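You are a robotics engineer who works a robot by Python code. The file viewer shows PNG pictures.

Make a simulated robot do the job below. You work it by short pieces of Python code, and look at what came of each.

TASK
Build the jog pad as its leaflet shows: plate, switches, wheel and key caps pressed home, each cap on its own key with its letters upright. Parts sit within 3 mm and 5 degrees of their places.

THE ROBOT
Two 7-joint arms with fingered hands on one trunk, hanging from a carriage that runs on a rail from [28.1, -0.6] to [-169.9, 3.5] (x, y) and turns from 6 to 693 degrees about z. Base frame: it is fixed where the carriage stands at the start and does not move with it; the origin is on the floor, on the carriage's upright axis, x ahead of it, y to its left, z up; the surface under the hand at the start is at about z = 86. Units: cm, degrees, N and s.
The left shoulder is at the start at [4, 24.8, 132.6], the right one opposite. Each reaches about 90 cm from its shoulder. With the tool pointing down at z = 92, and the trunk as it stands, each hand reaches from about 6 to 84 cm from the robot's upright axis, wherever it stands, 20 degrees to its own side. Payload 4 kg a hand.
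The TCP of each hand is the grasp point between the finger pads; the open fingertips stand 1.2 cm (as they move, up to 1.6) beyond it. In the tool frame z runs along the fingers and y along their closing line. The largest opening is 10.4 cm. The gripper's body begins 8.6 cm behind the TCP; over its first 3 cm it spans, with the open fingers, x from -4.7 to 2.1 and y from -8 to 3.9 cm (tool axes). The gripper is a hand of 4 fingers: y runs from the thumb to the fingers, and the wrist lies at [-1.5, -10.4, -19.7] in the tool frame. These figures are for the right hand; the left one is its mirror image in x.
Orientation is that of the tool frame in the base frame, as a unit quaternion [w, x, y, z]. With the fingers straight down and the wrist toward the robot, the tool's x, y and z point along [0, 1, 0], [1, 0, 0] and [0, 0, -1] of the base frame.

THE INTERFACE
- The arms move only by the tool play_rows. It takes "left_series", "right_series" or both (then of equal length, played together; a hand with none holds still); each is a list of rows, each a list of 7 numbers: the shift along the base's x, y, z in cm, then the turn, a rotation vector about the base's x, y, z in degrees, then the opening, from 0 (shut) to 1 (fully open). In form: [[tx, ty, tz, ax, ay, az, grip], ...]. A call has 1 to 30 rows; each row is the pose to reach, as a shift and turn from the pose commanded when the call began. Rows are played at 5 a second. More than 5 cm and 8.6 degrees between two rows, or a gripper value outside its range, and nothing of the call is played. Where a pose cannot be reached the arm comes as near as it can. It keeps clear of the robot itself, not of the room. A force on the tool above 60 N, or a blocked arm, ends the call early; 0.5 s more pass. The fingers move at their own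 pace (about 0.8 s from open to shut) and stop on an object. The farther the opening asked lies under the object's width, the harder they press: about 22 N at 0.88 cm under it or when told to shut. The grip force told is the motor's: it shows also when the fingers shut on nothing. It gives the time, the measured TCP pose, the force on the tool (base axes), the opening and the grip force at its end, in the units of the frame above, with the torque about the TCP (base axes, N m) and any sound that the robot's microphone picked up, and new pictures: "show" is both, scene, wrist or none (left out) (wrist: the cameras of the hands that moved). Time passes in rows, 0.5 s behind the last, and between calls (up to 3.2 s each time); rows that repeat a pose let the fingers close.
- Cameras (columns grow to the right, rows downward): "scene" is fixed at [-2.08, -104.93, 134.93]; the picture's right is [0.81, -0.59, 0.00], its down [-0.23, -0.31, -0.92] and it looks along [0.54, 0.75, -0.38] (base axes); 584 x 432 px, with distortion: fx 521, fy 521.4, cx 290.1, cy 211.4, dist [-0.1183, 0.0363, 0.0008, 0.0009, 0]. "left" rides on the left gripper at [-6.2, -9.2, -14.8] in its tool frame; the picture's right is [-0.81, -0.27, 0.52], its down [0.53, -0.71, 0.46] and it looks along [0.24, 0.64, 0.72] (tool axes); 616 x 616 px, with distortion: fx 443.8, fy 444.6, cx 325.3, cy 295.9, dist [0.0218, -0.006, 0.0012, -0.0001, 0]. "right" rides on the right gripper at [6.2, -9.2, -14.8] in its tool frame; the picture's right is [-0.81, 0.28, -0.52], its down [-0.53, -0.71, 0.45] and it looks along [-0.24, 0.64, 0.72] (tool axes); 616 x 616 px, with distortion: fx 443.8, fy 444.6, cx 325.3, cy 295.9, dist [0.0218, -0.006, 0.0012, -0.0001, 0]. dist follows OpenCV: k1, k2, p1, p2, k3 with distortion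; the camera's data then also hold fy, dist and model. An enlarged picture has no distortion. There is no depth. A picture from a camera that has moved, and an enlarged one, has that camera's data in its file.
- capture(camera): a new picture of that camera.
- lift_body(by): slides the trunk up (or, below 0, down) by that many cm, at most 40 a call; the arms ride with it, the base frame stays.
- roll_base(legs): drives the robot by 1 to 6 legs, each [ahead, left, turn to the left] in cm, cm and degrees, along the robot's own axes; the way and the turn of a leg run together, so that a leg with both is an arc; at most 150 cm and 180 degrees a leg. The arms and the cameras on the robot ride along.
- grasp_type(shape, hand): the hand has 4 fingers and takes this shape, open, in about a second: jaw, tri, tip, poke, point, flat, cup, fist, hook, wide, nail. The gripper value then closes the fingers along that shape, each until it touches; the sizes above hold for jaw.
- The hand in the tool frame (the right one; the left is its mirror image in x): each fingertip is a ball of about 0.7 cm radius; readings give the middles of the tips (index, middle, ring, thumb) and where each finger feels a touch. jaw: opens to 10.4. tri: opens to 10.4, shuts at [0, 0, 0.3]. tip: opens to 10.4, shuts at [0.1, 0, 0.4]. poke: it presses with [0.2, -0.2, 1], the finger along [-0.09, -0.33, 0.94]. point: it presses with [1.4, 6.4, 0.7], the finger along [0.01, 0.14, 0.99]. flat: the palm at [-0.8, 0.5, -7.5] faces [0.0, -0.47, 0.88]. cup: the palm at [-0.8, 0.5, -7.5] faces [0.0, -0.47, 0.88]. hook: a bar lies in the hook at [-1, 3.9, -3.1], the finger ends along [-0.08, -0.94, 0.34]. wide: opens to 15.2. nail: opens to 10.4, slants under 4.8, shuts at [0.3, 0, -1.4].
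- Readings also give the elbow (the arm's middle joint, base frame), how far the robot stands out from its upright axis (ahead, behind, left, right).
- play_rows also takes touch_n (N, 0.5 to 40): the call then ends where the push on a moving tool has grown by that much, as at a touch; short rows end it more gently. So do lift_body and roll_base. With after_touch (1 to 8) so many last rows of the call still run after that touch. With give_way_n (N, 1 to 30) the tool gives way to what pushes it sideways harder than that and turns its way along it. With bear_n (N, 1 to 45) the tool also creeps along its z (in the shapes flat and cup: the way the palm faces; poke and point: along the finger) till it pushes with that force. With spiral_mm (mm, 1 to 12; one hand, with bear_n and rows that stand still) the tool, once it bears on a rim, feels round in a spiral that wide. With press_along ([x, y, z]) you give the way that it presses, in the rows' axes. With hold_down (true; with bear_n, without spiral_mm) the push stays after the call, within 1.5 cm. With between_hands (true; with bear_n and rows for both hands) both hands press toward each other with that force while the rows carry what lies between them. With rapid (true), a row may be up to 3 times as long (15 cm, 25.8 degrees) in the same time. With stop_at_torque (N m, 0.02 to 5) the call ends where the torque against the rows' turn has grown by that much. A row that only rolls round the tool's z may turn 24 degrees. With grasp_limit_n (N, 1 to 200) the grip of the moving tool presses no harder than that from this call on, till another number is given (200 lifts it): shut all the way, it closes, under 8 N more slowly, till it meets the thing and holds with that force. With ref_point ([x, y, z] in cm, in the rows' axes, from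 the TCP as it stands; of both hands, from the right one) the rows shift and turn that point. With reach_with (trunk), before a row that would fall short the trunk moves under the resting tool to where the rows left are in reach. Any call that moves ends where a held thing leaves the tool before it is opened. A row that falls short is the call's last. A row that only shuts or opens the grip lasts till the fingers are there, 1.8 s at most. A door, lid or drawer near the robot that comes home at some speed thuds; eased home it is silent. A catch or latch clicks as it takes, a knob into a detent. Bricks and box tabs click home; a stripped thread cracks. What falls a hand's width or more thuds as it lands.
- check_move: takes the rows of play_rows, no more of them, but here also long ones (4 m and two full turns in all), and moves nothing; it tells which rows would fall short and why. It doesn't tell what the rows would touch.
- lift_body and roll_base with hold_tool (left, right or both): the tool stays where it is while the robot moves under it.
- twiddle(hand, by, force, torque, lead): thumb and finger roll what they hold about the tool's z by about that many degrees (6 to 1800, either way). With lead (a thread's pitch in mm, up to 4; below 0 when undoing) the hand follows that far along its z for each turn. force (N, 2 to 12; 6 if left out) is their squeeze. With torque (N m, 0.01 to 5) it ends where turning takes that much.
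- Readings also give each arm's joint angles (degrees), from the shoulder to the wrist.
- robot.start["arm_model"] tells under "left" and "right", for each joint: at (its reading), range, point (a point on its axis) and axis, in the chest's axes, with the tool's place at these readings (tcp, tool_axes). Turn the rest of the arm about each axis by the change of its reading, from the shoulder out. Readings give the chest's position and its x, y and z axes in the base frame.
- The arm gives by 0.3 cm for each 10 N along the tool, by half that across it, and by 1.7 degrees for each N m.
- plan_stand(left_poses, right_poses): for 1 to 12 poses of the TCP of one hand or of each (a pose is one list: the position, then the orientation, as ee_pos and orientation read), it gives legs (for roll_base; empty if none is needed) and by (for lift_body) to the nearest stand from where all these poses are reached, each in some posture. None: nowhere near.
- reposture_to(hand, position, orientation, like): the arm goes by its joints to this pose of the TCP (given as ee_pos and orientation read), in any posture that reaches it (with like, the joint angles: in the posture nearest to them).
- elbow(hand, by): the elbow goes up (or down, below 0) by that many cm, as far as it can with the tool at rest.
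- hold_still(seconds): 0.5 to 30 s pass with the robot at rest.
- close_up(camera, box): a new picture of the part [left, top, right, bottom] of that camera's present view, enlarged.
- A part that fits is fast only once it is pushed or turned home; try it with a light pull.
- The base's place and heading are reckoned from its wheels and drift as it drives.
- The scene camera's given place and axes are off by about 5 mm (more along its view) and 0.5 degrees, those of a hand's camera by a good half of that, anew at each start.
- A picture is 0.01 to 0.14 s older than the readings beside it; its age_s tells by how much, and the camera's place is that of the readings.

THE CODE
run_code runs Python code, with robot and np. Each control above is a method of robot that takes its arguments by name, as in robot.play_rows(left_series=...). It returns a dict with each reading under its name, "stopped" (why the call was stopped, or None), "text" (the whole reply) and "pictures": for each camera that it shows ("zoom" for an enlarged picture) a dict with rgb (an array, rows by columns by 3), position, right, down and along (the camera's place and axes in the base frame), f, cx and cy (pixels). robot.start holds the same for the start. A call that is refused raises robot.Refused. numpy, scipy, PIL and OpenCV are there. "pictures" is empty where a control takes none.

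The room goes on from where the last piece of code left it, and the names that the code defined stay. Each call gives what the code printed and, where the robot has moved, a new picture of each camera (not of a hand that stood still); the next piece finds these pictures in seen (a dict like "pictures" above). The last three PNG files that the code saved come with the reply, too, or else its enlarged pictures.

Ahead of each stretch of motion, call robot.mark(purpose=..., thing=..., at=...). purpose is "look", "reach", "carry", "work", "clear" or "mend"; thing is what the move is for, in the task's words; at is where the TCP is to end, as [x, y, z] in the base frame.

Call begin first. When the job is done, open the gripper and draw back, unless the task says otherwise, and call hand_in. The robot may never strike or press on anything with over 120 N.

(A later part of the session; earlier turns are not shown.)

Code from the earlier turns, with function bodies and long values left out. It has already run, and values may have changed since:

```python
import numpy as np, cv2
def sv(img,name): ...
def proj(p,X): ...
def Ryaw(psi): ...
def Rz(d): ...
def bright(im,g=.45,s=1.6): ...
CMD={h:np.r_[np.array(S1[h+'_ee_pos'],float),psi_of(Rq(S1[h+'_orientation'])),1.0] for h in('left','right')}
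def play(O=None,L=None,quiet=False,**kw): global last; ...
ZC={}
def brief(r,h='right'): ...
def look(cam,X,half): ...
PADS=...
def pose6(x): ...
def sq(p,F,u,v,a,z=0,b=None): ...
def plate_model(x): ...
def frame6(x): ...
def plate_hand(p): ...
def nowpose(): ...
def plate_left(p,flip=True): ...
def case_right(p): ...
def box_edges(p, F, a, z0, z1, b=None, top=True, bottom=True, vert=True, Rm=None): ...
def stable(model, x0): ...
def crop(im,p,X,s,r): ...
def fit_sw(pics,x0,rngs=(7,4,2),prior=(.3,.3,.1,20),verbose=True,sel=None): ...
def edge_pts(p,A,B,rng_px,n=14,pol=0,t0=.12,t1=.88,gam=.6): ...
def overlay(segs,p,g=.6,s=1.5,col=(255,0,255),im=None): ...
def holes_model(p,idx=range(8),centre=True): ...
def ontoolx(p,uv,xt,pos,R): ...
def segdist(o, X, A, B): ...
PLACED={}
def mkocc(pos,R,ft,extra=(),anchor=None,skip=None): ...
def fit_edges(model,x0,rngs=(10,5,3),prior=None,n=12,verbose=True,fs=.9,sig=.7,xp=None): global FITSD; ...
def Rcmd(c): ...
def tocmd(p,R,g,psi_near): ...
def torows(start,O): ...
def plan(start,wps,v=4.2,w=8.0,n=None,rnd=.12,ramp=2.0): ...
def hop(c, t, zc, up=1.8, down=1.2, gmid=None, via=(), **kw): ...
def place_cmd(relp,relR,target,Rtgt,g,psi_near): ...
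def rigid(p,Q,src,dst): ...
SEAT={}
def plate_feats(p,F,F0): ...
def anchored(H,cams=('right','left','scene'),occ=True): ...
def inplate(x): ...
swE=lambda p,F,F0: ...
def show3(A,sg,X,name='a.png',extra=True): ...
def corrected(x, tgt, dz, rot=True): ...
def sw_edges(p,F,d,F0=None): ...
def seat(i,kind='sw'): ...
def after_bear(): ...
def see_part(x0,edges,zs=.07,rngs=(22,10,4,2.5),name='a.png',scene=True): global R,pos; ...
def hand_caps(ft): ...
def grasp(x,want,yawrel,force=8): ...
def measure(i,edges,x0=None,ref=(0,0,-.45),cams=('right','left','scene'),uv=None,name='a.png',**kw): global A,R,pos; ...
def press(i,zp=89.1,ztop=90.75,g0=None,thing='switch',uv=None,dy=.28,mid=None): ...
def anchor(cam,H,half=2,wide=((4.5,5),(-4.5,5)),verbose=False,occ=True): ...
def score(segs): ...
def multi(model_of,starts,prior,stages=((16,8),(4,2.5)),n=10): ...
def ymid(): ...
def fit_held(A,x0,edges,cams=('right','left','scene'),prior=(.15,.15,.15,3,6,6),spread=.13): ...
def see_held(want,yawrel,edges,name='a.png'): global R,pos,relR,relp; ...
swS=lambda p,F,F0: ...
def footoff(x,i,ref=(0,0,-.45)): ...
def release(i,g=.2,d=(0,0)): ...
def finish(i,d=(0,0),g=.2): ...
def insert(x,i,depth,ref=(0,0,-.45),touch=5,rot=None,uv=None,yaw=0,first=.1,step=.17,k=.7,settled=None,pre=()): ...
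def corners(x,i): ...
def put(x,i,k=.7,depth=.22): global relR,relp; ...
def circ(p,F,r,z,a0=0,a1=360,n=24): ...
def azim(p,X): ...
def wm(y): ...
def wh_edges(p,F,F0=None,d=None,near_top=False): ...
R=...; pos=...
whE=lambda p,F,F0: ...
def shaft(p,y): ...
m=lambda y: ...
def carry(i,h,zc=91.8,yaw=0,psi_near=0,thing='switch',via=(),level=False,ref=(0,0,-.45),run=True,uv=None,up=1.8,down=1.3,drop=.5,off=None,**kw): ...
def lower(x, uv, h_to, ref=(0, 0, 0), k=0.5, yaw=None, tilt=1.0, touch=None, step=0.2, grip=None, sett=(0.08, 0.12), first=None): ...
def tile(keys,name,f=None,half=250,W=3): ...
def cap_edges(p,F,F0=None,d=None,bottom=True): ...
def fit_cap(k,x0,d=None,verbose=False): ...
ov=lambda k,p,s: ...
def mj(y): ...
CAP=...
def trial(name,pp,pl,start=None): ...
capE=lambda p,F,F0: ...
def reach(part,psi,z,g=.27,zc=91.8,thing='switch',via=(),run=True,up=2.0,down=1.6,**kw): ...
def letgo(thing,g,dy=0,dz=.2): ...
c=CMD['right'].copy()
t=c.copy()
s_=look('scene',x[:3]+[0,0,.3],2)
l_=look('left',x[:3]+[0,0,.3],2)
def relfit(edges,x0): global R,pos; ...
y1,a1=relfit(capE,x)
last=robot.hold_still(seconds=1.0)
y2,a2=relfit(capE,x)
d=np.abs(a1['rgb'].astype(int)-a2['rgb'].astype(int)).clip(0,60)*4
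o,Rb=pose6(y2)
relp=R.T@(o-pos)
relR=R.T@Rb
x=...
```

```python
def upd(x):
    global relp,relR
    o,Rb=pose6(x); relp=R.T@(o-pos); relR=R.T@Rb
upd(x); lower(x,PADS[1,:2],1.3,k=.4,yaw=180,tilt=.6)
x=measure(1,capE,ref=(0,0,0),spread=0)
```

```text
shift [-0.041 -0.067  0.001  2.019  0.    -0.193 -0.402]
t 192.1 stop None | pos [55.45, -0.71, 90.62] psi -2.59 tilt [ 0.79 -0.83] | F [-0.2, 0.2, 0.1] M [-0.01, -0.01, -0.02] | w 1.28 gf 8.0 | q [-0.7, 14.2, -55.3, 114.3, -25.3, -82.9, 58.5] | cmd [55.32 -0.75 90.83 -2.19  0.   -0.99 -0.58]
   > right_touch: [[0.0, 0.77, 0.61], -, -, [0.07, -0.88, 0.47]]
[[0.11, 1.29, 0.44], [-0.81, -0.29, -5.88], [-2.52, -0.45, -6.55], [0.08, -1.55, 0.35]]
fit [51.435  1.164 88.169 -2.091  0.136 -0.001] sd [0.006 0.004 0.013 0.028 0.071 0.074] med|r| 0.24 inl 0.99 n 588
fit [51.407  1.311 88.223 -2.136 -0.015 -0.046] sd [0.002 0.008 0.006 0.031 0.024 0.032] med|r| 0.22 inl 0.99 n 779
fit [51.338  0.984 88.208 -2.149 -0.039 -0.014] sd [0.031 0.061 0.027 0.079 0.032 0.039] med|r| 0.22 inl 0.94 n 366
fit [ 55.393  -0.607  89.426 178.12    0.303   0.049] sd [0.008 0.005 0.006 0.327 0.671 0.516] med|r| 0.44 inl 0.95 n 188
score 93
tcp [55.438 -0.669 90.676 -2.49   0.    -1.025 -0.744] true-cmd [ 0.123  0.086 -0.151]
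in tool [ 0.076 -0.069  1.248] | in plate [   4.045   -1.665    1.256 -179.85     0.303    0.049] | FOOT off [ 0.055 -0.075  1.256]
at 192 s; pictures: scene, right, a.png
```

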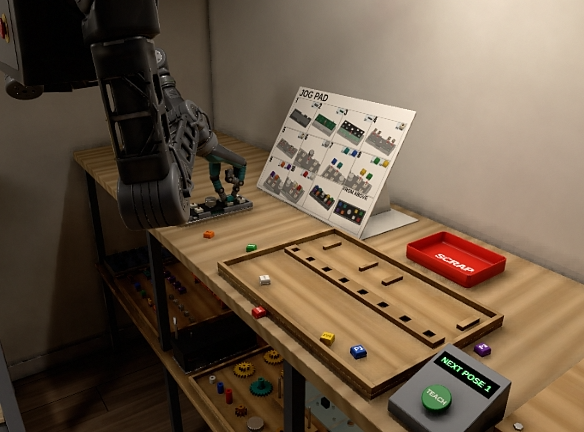

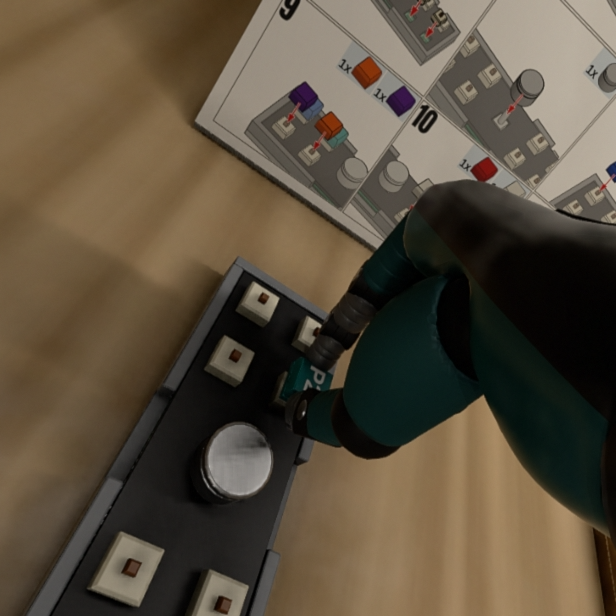

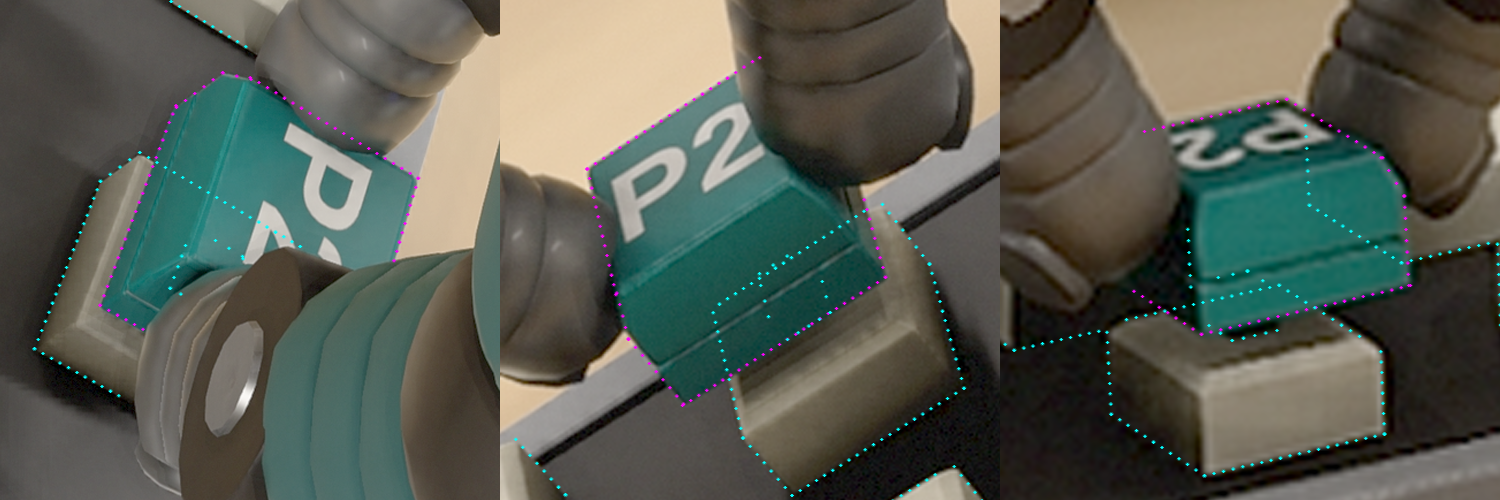

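```python
upd(x); lower(x,PADS[1,:2],.65,k=.5,yaw=180,tilt=0,touch=5,step=.13,sett=(.09,.12),first=0)
MH=1.3
x=measure(1,capE,ref=(0,0,0),spread=0)
```

```text
shift [-0.036  0.06   0.    -0.15   0.     0.     0.   ]
t 193.5 stop None | pos [55.35, -0.61, 90.26] psi -2.59 tilt [ 1.04 -0.75] | F [-1.3, -0.9, 3.9] M [0.03, 0.03, 0.02] | w 1.28 gf 8.0 | q [-0.9, 14.2, -55.3, 113.7, -25.5, -82.2, 58.9] | cmd [55.28 -0.69 90.22 -2.34  0.   -0.99 -0.58]
   > right_touch: [[0.17, 0.81, 0.58], -, -, [0.2, -0.97, 0.52]]
   > heard: snap
[[0.11, 1.29, 0.44], [-0.81, -0.29, -5.88], [-2.52, -0.45, -6.55], [0.08, -1.55, 0.35]]
fit [51.398  1.146 88.21  -2.044  0.09  -0.012] sd [0.006 0.004 0.013 0.03  0.07  0.079] med|r| 0.23 inl 0.99 n 538
fit [51.403  1.297 88.218 -2.119 -0.006 -0.047] sd [0.002 0.008 0.006 0.032 0.024 0.032] med|r| 0.22 inl 0.98 n 770
fit [51.325  0.965 88.216 -2.188 -0.041 -0.017] sd [0.03  0.06  0.026 0.079 0.032 0.039] med|r| 0.19 inl 0.92 n 361
fit [ 55.351  -0.563  89.002 177.576  -0.48   -0.218] sd [0.008 0.005 0.007 0.329 0.685 0.533] med|r| 0.39 inl 0.93 n 189
score 84
tcp [55.402 -0.633 90.231 -2.52   0.    -1.097 -0.732] true-cmd [0.123 0.062 0.01 ]
in tool [ 0.083 -0.078  1.226] | in plate [  4.001  -1.622   0.832 179.606  -0.48   -0.218] | FOOT off [ 0.011 -0.032  0.832]
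at 194 s; pictures: scene, right, a.png
```

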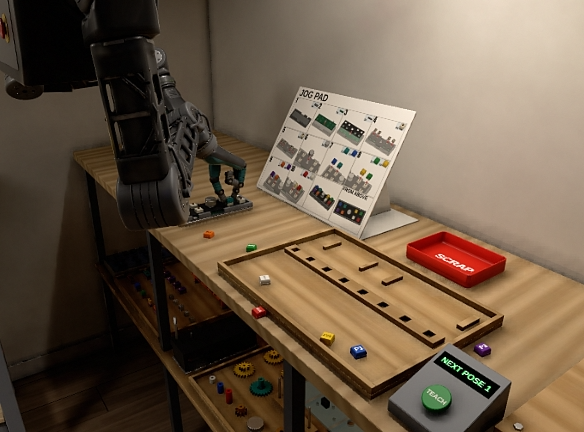

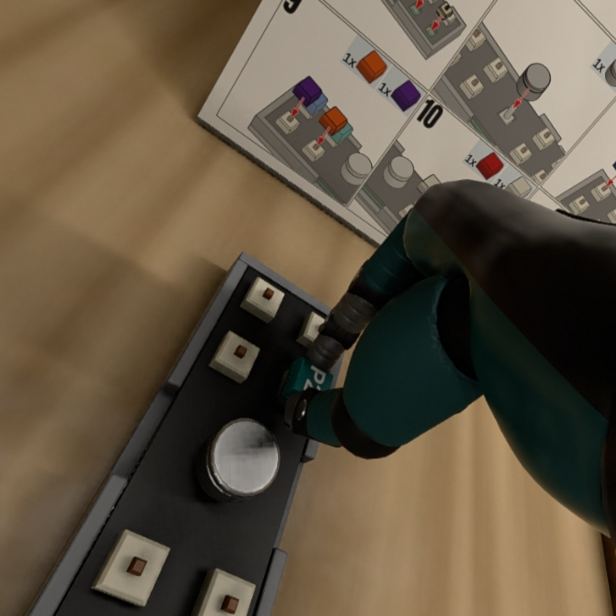

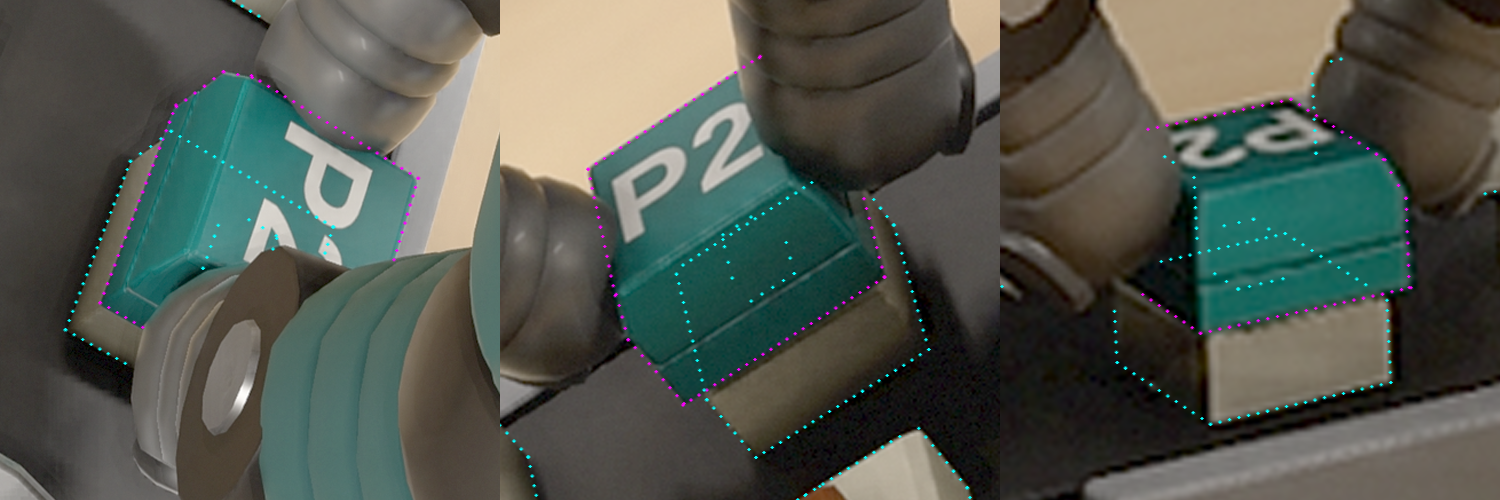

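```python
def seatcap(i,x):
    y=inplate(x); SEAT[i]=('cap',y); PLACED[i]=(PADS[i,0],PADS[i,1],.9,1.85)
seatcap(1,x)
letgo('teal P2 key cap',.23,dy=-.08,dz=.15)
xr=measure(1,capE,ref=(0,0,0),spread=0,x0=x,name='b.png'); seatcap(1,xr)
p=CAP['P1']
ok=reach([p[0]-.05,p[1]-.05],-13.8,87.05+1.35,g=.3,zc=92.2,thing='blue P1 key cap',up=1.6,via=[[50.5,-25,92.2,-7,.3,0,0]])
if ok: x=see_part(p,capE)
```

```text
t 194.4 stop None | pos [55.31, -0.71, 90.0] psi -2.59 tilt [ 0.95 -0.83] | F [-0.4, 0.1, 0.4] M [0.0, 0.02, 0.02] | w 2.2 gf 0.1 | q [-1.1, 14.3, -55.4, 113.7, -25.7, -82.1, 59.0] | cmd [55.2  -0.69 90.37 -2.34  0.23 -0.99 -0.58]
[[0.14, 1.76, 0.39], [-0.81, -0.29, -5.88], [-2.52, -0.45, -6.55], [0.18, -2.04, 0.28]]
fit [51.464  1.134 88.191 -2.003  0.082 -0.002] sd [0.006 0.004 0.013 0.03  0.07  0.083] med|r| 0.23 inl 0.99 n 525
fit [51.415  1.315 88.221 -2.137 -0.019 -0.041] sd [0.002 0.008 0.006 0.032 0.025 0.032] med|r| 0.20 inl 0.99 n 753
fit [51.312  0.945 88.229 -2.164 -0.039 -0.014] sd [0.03  0.06  0.026 0.083 0.033 0.039] med|r| 0.20 inl 0.91 n 346
fit [ 55.349  -0.544  89.033 177.827  -0.27   -0.371] sd [0.005 0.005 0.005 0.236 0.571 0.442] med|r| 0.26 inl 0.94 n 253
score 112
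tcp [55.232 -0.675 90.098 -2.52   0.    -0.998 -0.759] true-cmd [ 0.033  0.017 -0.273]
in tool [0.15  0.092 1.065] | in plate [  3.998  -1.603   0.863 179.857  -0.27   -0.371] | FOOT off [ 0.008 -0.013  0.863]
t 198.8 stop None | pos [42.43, -61.09, 88.16] psi -14.13 tilt [-0.07  0.09] | F [0.1, 0.1, 0.3] M [-0.04, 0.01, 0.0] | w 3.12 gf 0.0 | q [-7.4, 103.9, -72.3, 104.2, -66.1, -27.9, 173.3] | cmd [ 42.31 -61.12  88.4  -13.8    0.3    0.     0.  ]
[[-0.04, 2.32, 0.41], [-0.92, -0.35, -4.65], [-2.5, -0.73, -5.52], [0.04, -2.29, 0.32]]
fit [ 42.217 -61.107  87.164 -13.664] sd [0.016 0.016 0.03  0.283] med|r| 0.50 inl 0.91 n 65
in tool [-0.021 -0.232  1.059] yaw rel 0.40828686467096986 tcp [ 42.447 -61.147  88.223] cmd [ 42.305 -61.122  88.4   -13.8  ]
at 199 s; pictures: scene, right, b.png, a.png
```

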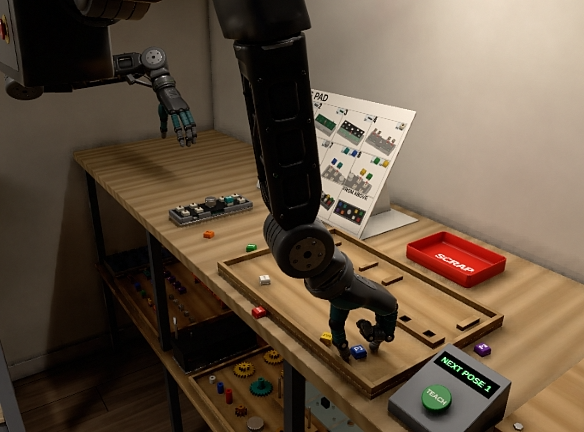

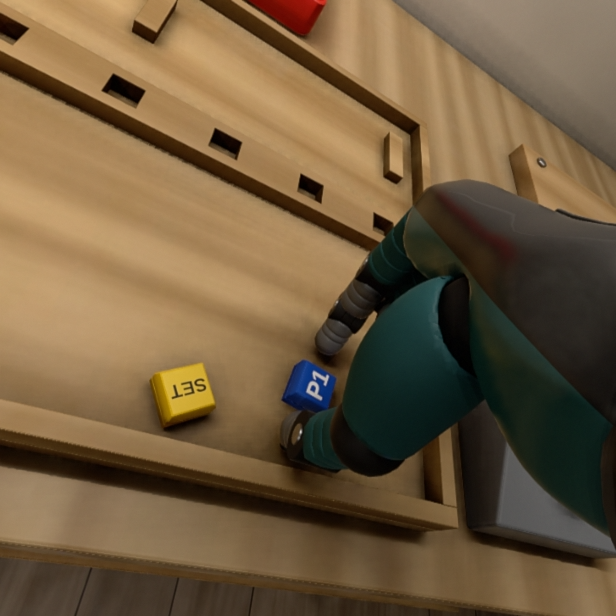

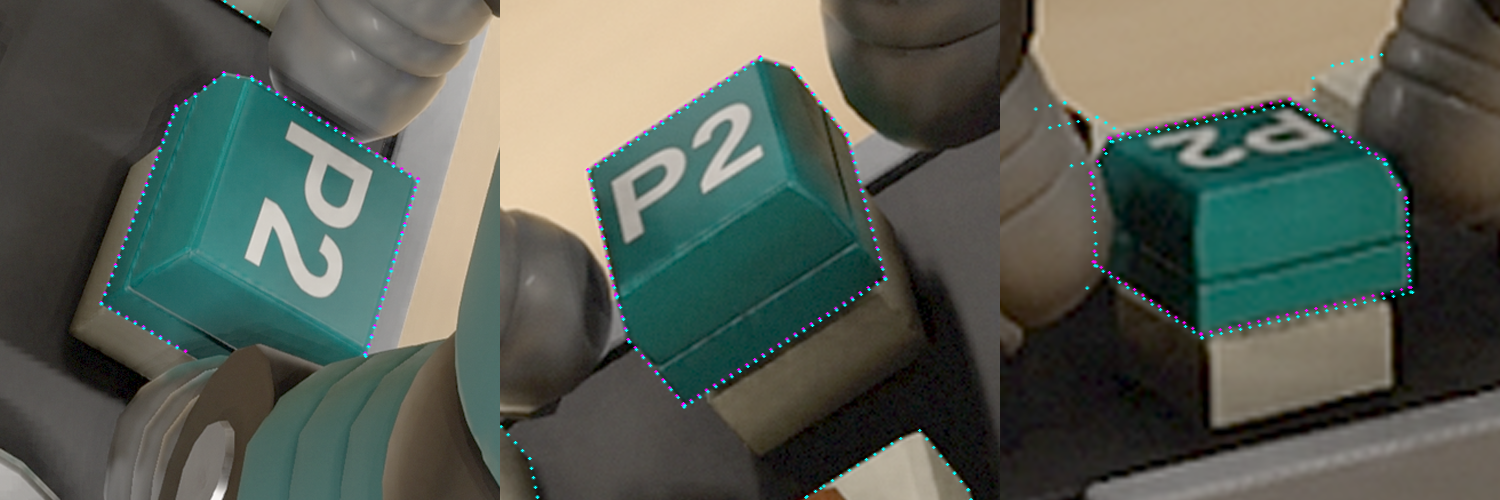

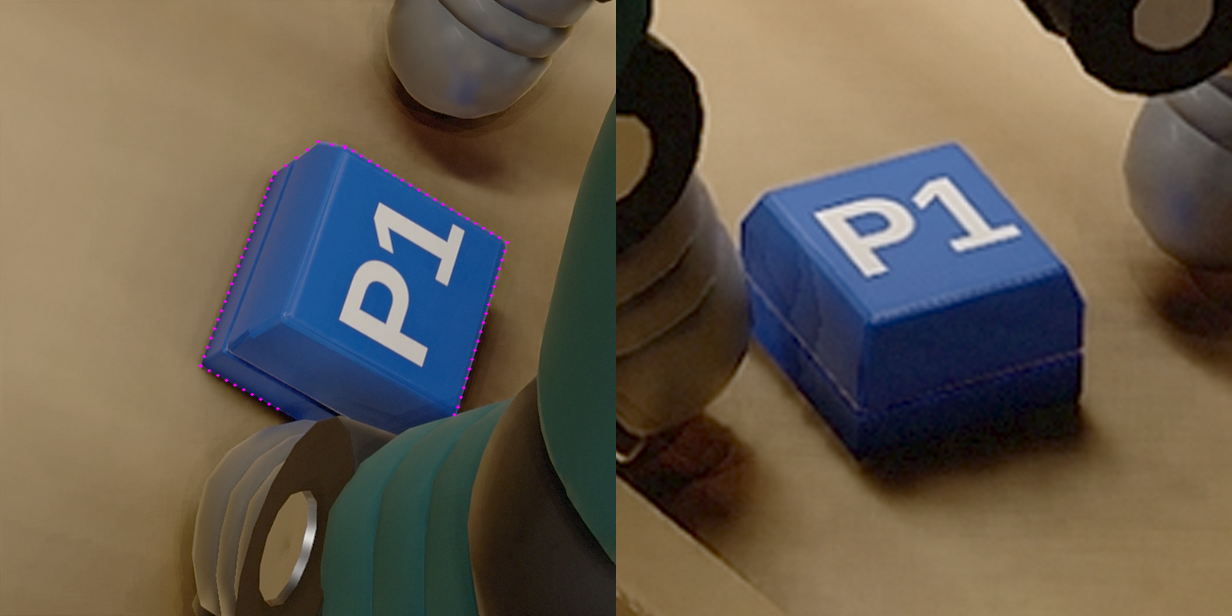

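```python
CD=[.899,.73,.778,1.03]
x=see_part([42.27,-61.1,87.05,-13.7],capE,zs=.025,rngs=(10,6,4,2.5),scene=False)
grasp(x,[.05,-.12,1.14],0,force=8)
x=see_held([.05,-.1,1.14],0,capE)
print(last['right_elbow'] if 'right_elbow' in last else [k for k in last])
print(carry(0,1.65,zc=92.2,yaw=180,psi_near=178,thing='blue P1 key cap',ref=(0,0,0),level=True,drop=.8,up=2.2,off=np.array([.09,.1,-.1]),run=False))
```

```text
fit [ 42.267 -61.156  87.069 -14.018] sd [0.012 0.011 0.021 0.289] med|r| 0.72 inl 0.85 n 65
in tool [-0.057 -0.171  1.154] yaw rel 0.054556692715038935 tcp [ 42.447 -61.147  88.223] cmd [ 42.305 -61.122  88.4   -13.8  ]
correction [-0.076 -0.091 -0.014  0.055]
t 200.4 stop None | pos [42.4, -61.07, 88.15] psi -14.06 tilt [-0.07  0.09] | F [-1.3, 0.2, 0.6] M [0.03, -0.01, 0.0] | w 1.45 gf 7.9 | q [-7.5, 104.0, -72.4, 104.2, -66.3, -28.0, 173.5] | cmd [ 42.23 -61.21  88.39 -13.75   0.     0.     0.  ]
   > right_touch: [[0.12, 0.59, 0.42], -, -, [-0.06, -1.09, 0.34]]
[[0.08, 1.1, 0.34], [-0.9, -0.41, -5.24], [-2.54, -0.67, -6.05], [0.0, -1.76, 0.39]]
fit [ 42.184 -60.999  87.126 -12.896  -2.462   2.885] sd [0.026 0.02  0.042 0.377 0.969 0.982] med|r| 0.27 inl 0.93 n 57
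score 35
held in tool [ 0.105 -0.221  1.108] yaw rel 1.1669814147000466 tilt [-2.462  2.885]
[25.91, -57.44, 142.58]
[[ 42.26  -61.099  89.396 -13.385   0.      0.005  -0.005]
 [ 42.642 -59.666  91.693  -8.879   0.      0.063  -0.073]
 [ 43.299 -57.204  92.198  -1.134   0.      0.164  -0.19 ]
 [ 43.955 -54.743  92.2     6.61    0.      0.264  -0.307]
 [ 44.612 -52.281  92.2    14.355   0.      0.365  -0.424]
 [ 45.269 -49.819  92.2    22.099   0.      0.465  -0.541]
 [ 45.925 -47.358  92.2    29.844   0.      0.566  -0.658]
 [ 46.582 -44.896  92.2    37.588   0.      0.666  -0.775]
 [ 47.238 -42.434  92.2    45.333   0.      0.766  -0.892]
 [ 47.895 -39.973  92.2    53.077   0.      0.867  -1.008]
 [ 48.551 -37.511  92.2    60.822   0.      0.967  -1.125]
 [ 49.208 -35.049  92.2    68.566   0.      1.068  -1.242]
 [ 49.865 -32.588  92.2    76.31    0.      1.168  -1.359]
 [ 50.521 -30.126  92.2    84.055   0.      1.269  -1.476]
 [ 51.178 -27.664  92.2    91.799   0.      1.369  -1.593]
 [ 51.834 -25.203  92.2    99.544   0.      1.47   -1.71 ]
 [ 52.491 -22.741  92.2   107.288   0.      1.57   -1.827]
 [ 53.148 -20.279  92.2   115.033   0.      1.671  -1.944]
 [ 53.804 -17.818  92.2   122.777   0.      1.771  -2.06 ]
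 [ 54.461 -15.356  92.2   130.522   0.      1.872  -2.177]
 [ 55.117 -12.894  92.2   138.266   0.      1.972  -2.294]
 [ 55.774 -10.433  92.2   146.011   0.      2.073  -2.411]
 [ 56.43   -7.971  92.2   153.755   0.      2.173  -2.528]
 [ 57.087  -5.509  92.2   161.499   0.      2.274  -2.645]
 [ 57.744  -3.048  92.198 169.244   0.      2.374  -2.762]
 [ 58.236  -1.201  91.841 175.052   0.      2.449  -2.849]
 [ 58.339  -0.814  91.226 176.27    0.      2.465  -2.868]
 [ 58.374  -0.685  91.021 176.676   0.      2.47   -2.874]]
True
at 200 s; pictures: scene, right, a.png
```

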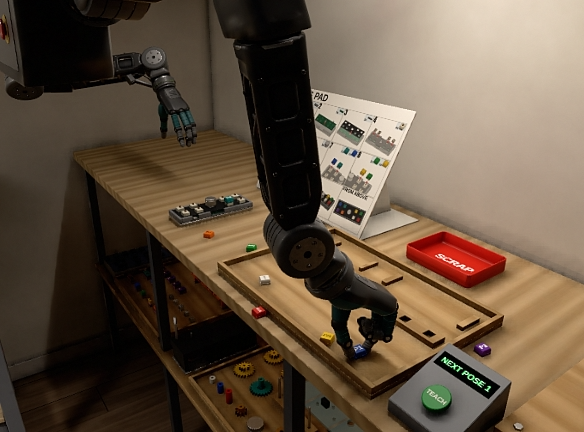

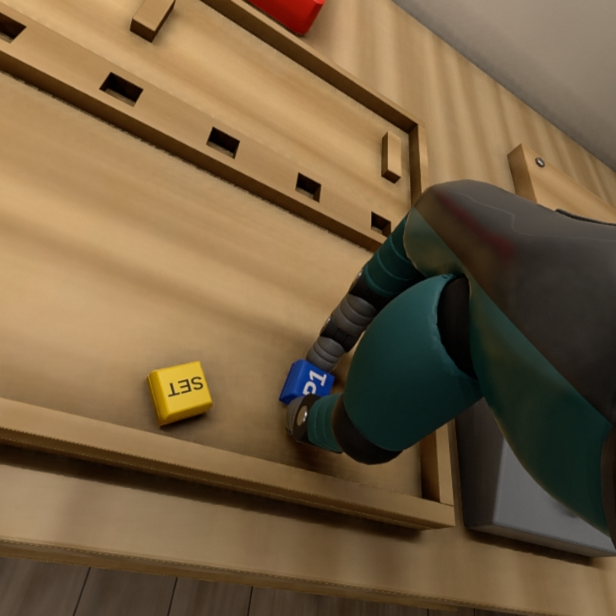

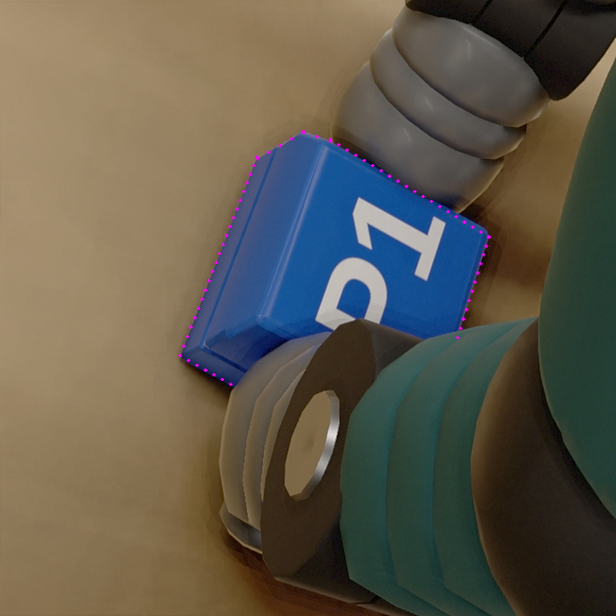

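```python
def held_level(x,zf):
    global relp,relR
    y=see_part([x[0],x[1],zf,x[3]],capE,zs=.03,rngs=(8,5,4,2.5),scene=False)
    relp=R.T@(y[:3]-pos)+[0,0,.07]; relR=R.T@Rz(y[3]); return y
held_level(x,87.06)
MH=1.7
if carry(0,1.68,zc=92.2,yaw=180,psi_near=178,thing='blue P1 key cap',ref=(0,0,0),level=True,drop=.8,up=2.2,off=np.array([.05,.1,-.1])):
    print(last['right_elbow']); x=measure(0,capE,ref=(0,0,0))
```

```text
fit [ 42.196 -61.036  87.079 -13.471] sd [0.015 0.013 0.027 0.325] med|r| 0.79 inl 0.80 n 55
in tool [ 0.072 -0.2    1.154] yaw rel 0.5929188130799332 tcp [ 42.374 -61.156  88.233] cmd [ 42.23  -61.213  88.386 -13.745]
t 209.8 stop None | pos [58.55, -0.63, 91.07] psi 177.08 tilt [-0.17 -0.16] | F [0.7, 0.2, -0.2] M [-0.03, 0.02, 0.04] | w 1.23 gf 8.3 | q [58.1, 11.1, -89.0, 71.7, -85.1, 92.0, 63.0] | cmd [ 58.48  -0.67  91.17 177.38   0.     0.07   0.06]
   > right_touch: [[0.09, 0.7, 0.61], -, -, [0.0, -1.0, 0.49]]
[[0.08, 1.1, 0.34], [-0.84, -0.22, -5.91], [-2.5, -0.56, -6.53], [-0.03, -1.5, 0.29]]
[51.66, -28.67, 120.94]
fit [51.495  0.981 88.179 -2.164 -0.227 -0.133] sd [0.011 0.005 0.013 0.02  0.049 0.08 ] med|r| 0.37 inl 0.96 n 345
fit [51.417  1.273 88.234 -2.122 -0.004 -0.055] sd [0.002 0.008 0.006 0.033 0.026 0.033] med|r| 0.21 inl 0.98 n 769
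fit [51.31   0.955 88.223 -2.158 -0.026 -0.018] sd [0.029 0.058 0.025 0.075 0.031 0.038] med|r| 0.17 inl 0.96 n 472
fit [ 58.684  -0.551  89.781 178.784   1.091   0.539] sd [0.006 0.005 0.004 0.28  0.637 0.489] med|r| 0.35 inl 0.94 n 163
score 79
tcp [ 58.5    -0.499  91.06  177.261   0.     -0.338   0.032] true-cmd [ 0.019  0.169 -0.114]
in tool [ 0.043 -0.194  1.278] | in plate [   7.332   -1.493    1.611 -179.186    1.091    0.539] | FOOT off [-0.048  0.097  1.611]
at 210 s; pictures: scene, right, a.png
```

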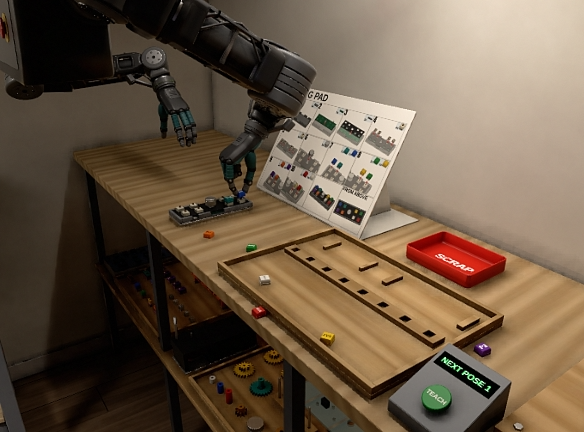

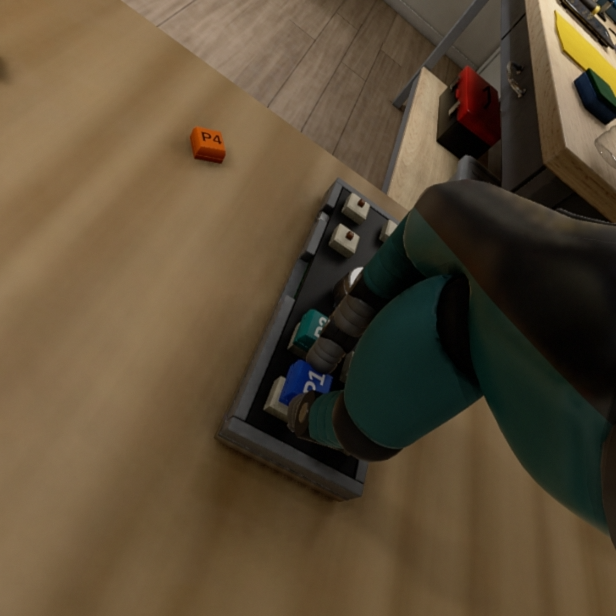

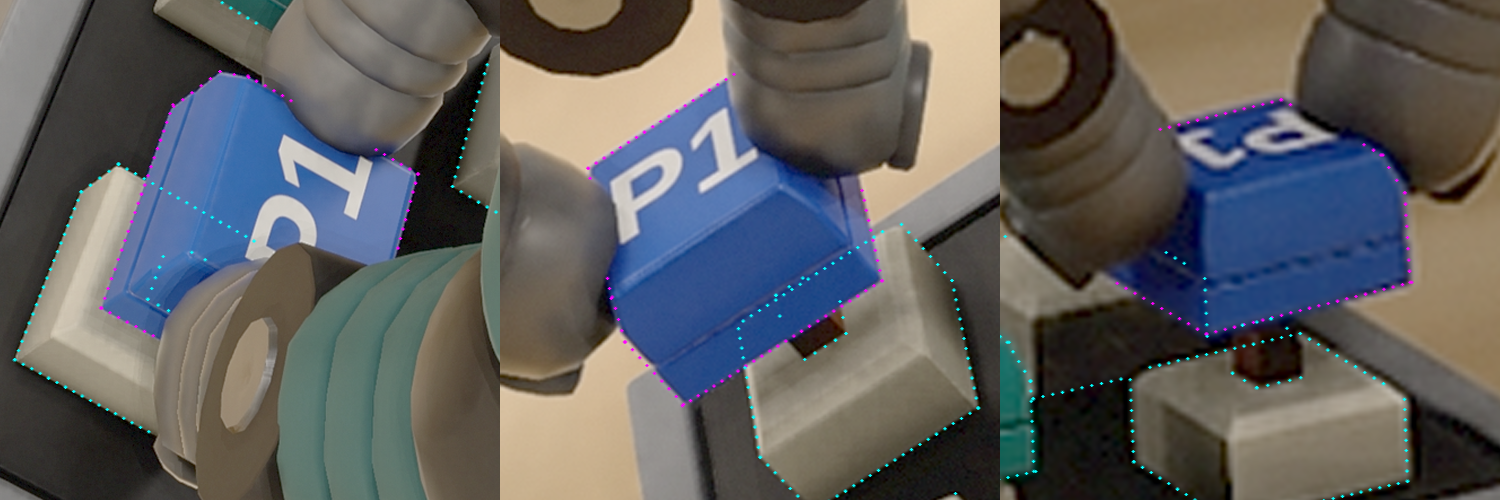

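```python
def setcap(x,i,sett=(.08,.08)):
    global MH
    upd(x); f=footoff(x,i,(0,0,0))
    if np.abs(f[:2]).max()>.035 or abs(inplate(x)[3]%360-180)>2.5:
        lower(x,PADS[i,:2],1.33,k=.5,yaw=180,tilt=.5,sett=sett); MH=1.5
        x=measure(i,capE,ref=(0,0,0),spread=0,name='b.png'); f=footoff(x,i,(0,0,0)); upd(x)
        if np.abs(f[:2]).max()>.11 or f[2]<1.2: print('CHECK BY EYE'); return x,False
        k=0.
    else: k=.3
    lower(x,PADS[i,:2],.62,k=k,yaw=180,tilt=0,touch=5.5,step=.14,sett=sett,first=0); MH=1.3
    snap='snap' in last['text']; x=measure(i,capE,ref=(0,0,0),spread=0)
    ok=snap and inplate(x)[2]<.93; print('snap',snap,'ok',ok)
    if ok: seatcap(i,x)
    return x,ok
x,ok=setcap(x,0)
```

```text
shift [ 0.027 -0.058  0.002 -0.808  0.    -0.552 -0.256]
t 210.8 stop None | pos [58.58, -0.69, 90.77] psi 176.03 tilt [-0.32  0.17] | F [0.0, -0.2, -0.4] M [0.01, -0.01, -0.01] | w 1.23 gf 7.9 | q [57.6, 11.3, -88.8, 71.0, -84.8, 91.5, 62.9] | cmd [ 58.51  -0.73  90.9  176.57   0.    -0.48  -0.19]
   > right_touch: [[0.06, 0.7, 0.58], -, -, [-0.03, -0.98, 0.53]]
[[0.08, 1.1, 0.34], [-0.84, -0.22, -5.91], [-2.5, -0.56, -6.53], [-0.03, -1.5, 0.29]]
fit [51.443  1.066 88.215 -2.112 -0.283 -0.102] sd [0.013 0.006 0.014 0.02  0.049 0.077] med|r| 0.37 inl 0.97 n 353
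fit [51.403  1.305 88.214 -2.142 -0.008 -0.036] sd [0.002 0.008 0.006 0.034 0.026 0.033] med|r| 0.20 inl 0.98 n 762
fit [51.31   0.952 88.224 -2.16  -0.029 -0.017] sd [0.029 0.058 0.026 0.075 0.031 0.038] med|r| 0.16 inl 0.96 n 466
fit [ 58.755  -0.652  89.378 177.936   0.439   0.811] sd [0.006 0.005 0.005 0.289 0.643 0.505] med|r| 0.49 inl 0.83 n 163
score 75
tcp [ 58.579  -0.6    90.66  176.189   0.     -0.673  -0.277] true-cmd [ 0.071  0.126 -0.235]
in tool [ 0.046 -0.195  1.28 ] | in plate [  7.406  -1.591   1.208 179.966   0.439   0.811] | FOOT off [ 0.026 -0.001  1.208]
shift [-0.026  0.001  0.     0.037  0.     0.     0.   ]
t 212.3 stop None | pos [58.62, -0.64, 90.3] psi 176.03 tilt [-0.4  0.1] | F [0.1, 0.1, 5.4] M [-0.02, 0.0, 0.04] | w 1.23 gf 8.0 | q [57.3, 11.1, -89.0, 70.4, -85.0, 91.2, 62.4] | cmd [ 58.48  -0.72  90.31 176.61   0.    -0.48  -0.19]
   > right_touch: [[0.08, 0.7, 0.57], -, -, [-0.02, -0.98, 0.51]]
   > heard: snap
[[0.08, 1.1, 0.34], [-0.84, -0.22, -5.91], [-2.5, -0.56, -6.53], [-0.03, -1.5, 0.29]]
fit [51.497  1.157 88.174 -2.099 -0.123 -0.144] sd [0.017 0.007 0.018 0.022 0.056 0.08 ] med|r| 0.39 inl 0.90 n 333
fit [51.392  1.296 88.213 -2.104  0.034 -0.035] sd [0.002 0.008 0.006 0.034 0.027 0.033] med|r| 0.20 inl 0.98 n 754
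fit [51.314  0.96  88.222 -2.169 -0.018 -0.019] sd [0.029 0.059 0.026 0.076 0.031 0.038] med|r| 0.16 inl 0.96 n 458
fit [ 58.735  -0.647  89.038 178.204  -0.215   0.808] sd [0.006 0.005 0.004 0.289 0.635 0.499] med|r| 0.31 inl 1.00 n 164
score 77
tcp [ 58.607  -0.632  90.309 176.182   0.     -0.545  -0.249] true-cmd [0.125 0.093 0.002]
in tool [ 0.012 -0.141  1.27 ] | in plate [   7.385   -1.586    0.868 -179.766   -0.215    0.808] | FOOT off [0.005 0.004 0.868]
snap True ok True
at 212 s; pictures: scene, right, b.png, a.png
```

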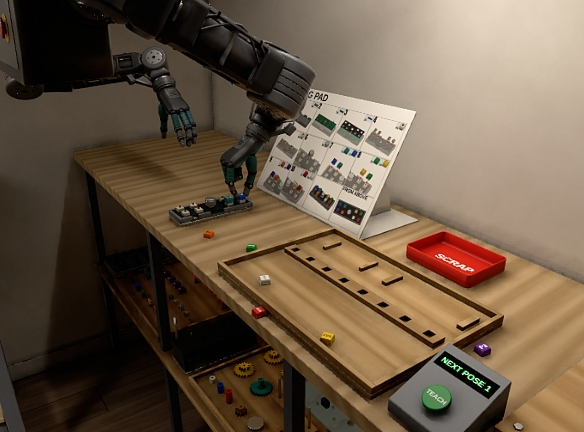

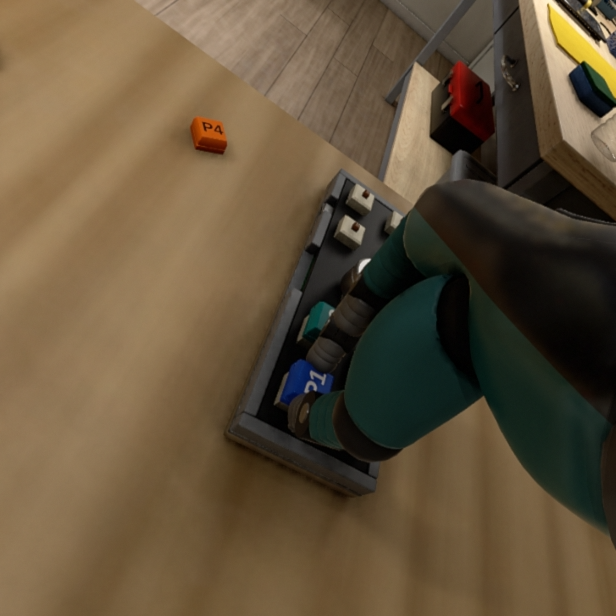

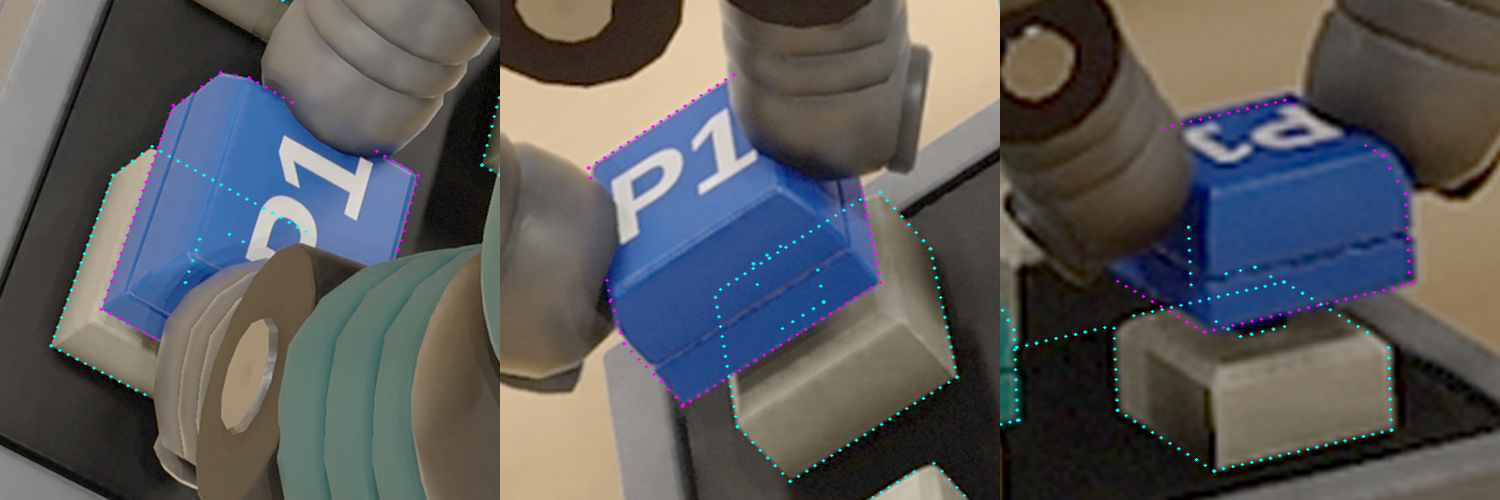

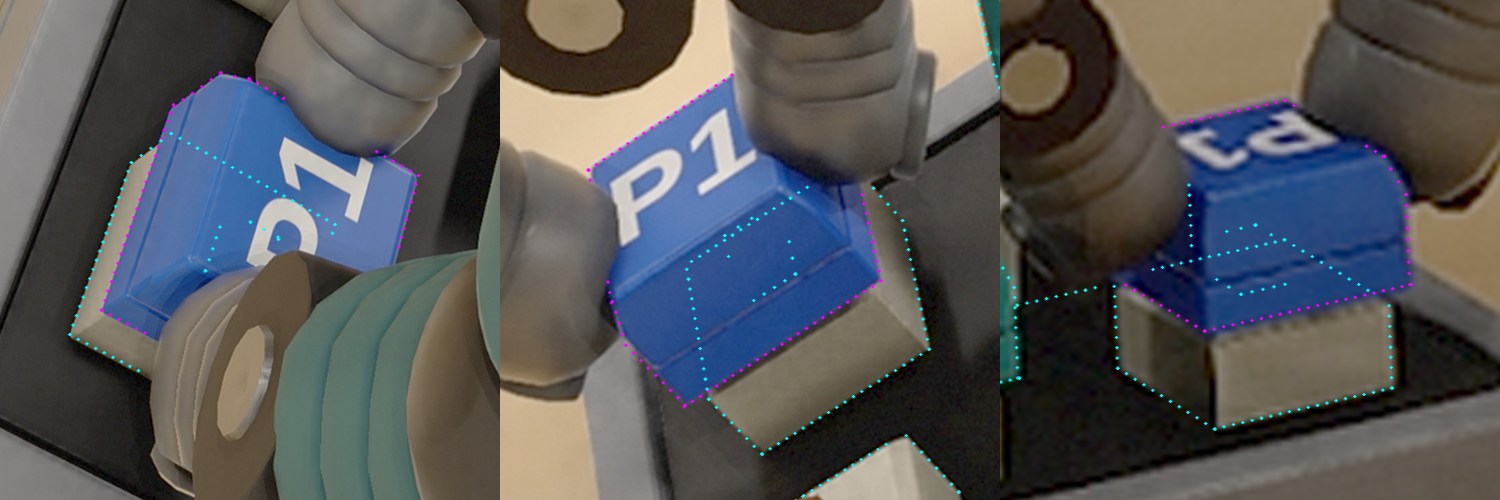

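```python
ims=[]
for k in ('SET_r11','SET_r10','SET_r9','STOP_r6','STOP_r7','HOME_r6'):
    p=ZC[k]; im=bright(p['rgb'],.6,1).copy(); X=CAP[k.split('_')[0]]
    for xx in np.arange(36,41.1,.5):
        for z,col in((88.15,(255,0,255)),):
            P=proj(p,np.array([[xx,X[1]+d,z] for d in np.linspace(-3,3,25)]))
            for q in P: cv2.circle(im,tuple(int(v) for v in q),1,col,-1)
            cv2.putText(im,'%.1f'%xx,tuple(int(v) for v in P[12]),0,.45,(0,255,255),1)
    cv2.putText(im,k,(5,20),0,.7,(255,255,255),2); ims.append(cv2.resize(im,(616,616)))
sv(np.vstack([np.hstack(ims[:3]),np.hstack(ims[3:])]),'a.png')
```

```text
at 212 s; pictures: a.png
```

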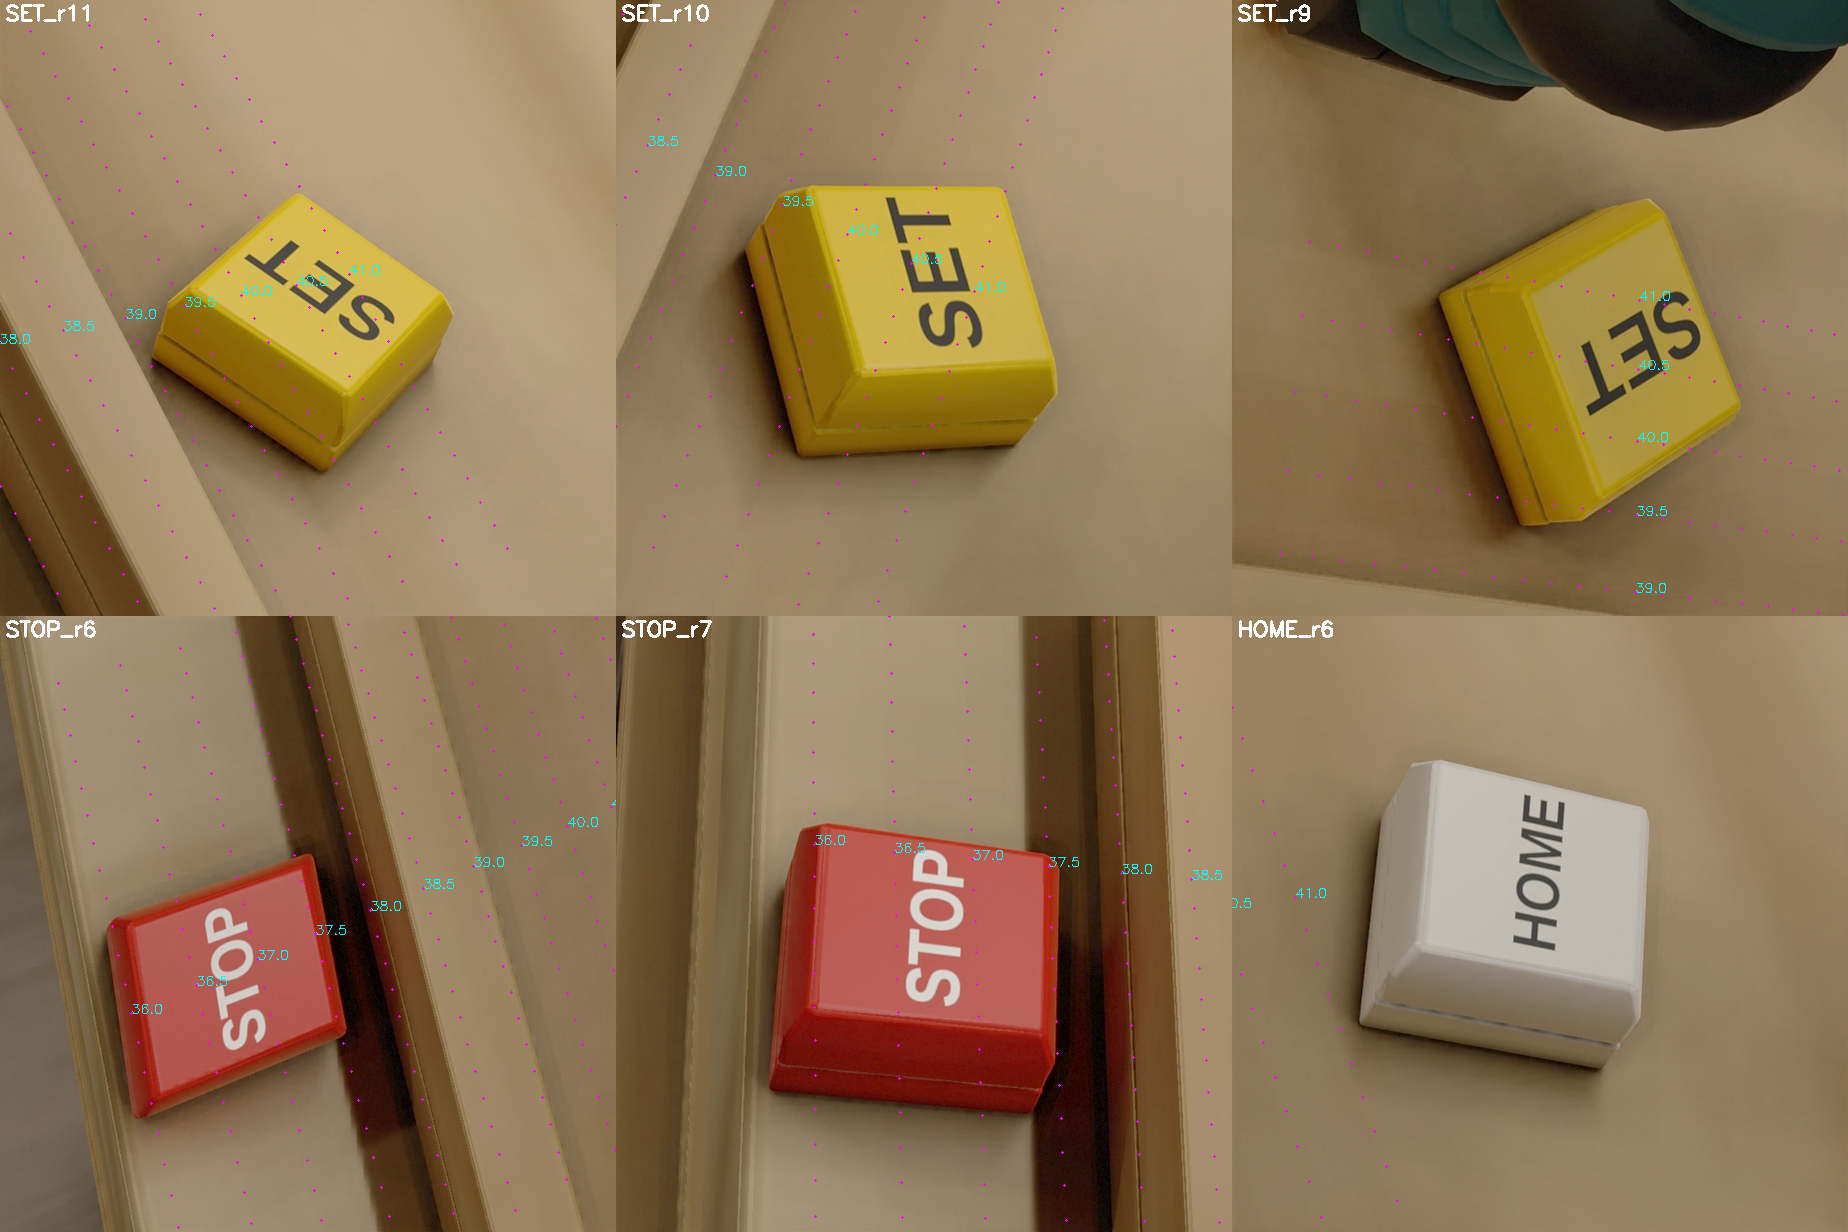

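```python
letgo('blue P1 key cap',.22,dy=-.17,dz=.3)
p=CAP['SET']; wantS=np.array([.2,.15,1.15]); tq=np.r_[p[:2],0]-Ryaw(119.9)@[wantS[0]-.05,wantS[1]+.1,0]
ok=reach([tq[0]-.05,tq[1]-.03],119.9,89.75,g=.27,zc=92.2,thing='yellow SET key cap',up=1.5,down=1.0)
if ok: print(last['right_elbow']); x=see_part(p,capE,zs=.04)
```

```text
t 213.1 stop None | pos [58.88, -0.68, 90.43] psi 176.03 tilt [-0.32  0.17] | F [-0.8, 0.3, -0.7] M [-0.03, -0.01, -0.04] | w 2.34 gf 0.1 | q [57.5, 11.0, -88.9, 70.1, -84.9, 91.4, 62.3] | cmd [ 58.65  -0.73  90.61 176.61   0.22  -0.48  -0.19]
[[0.11, 1.66, 0.33], [-0.84, -0.22, -5.91], [-2.5, -0.56, -6.53], [-0.1, -2.0, 0.26]]
t 217.0 stop None | pos [40.96, -55.86, 89.43] psi 119.43 tilt [-0.14  0.08] | F [0.0, -1.2, -0.6] M [-0.03, 0.0, 0.02] | w 3.11 gf 0.1 | q [34.5, 91.5, -85.8, 86.1, -52.3, 67.3, 32.7] | cmd [ 40.87 -55.9   89.75 119.9    0.27   0.     0.  ]
[[-0.04, 2.1, 0.37], [-0.8, -0.46, -4.7], [-2.46, -0.78, -5.53], [-0.05, -2.21, 0.32]]
[25.62, -57.91, 136.33]
fit [ 40.71  -55.958  87.064 119.376] sd [0.003 0.019 0.027 0.27 ] med|r| 0.47 inl 0.95 n 78
in tool [0.21  0.092 2.459] yaw rel -0.08188385136062948 tcp [ 40.943 -55.937  89.523] cmd [ 40.868 -55.9    89.75  119.9  ]
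at 217 s; pictures: scene, right, a.png
```

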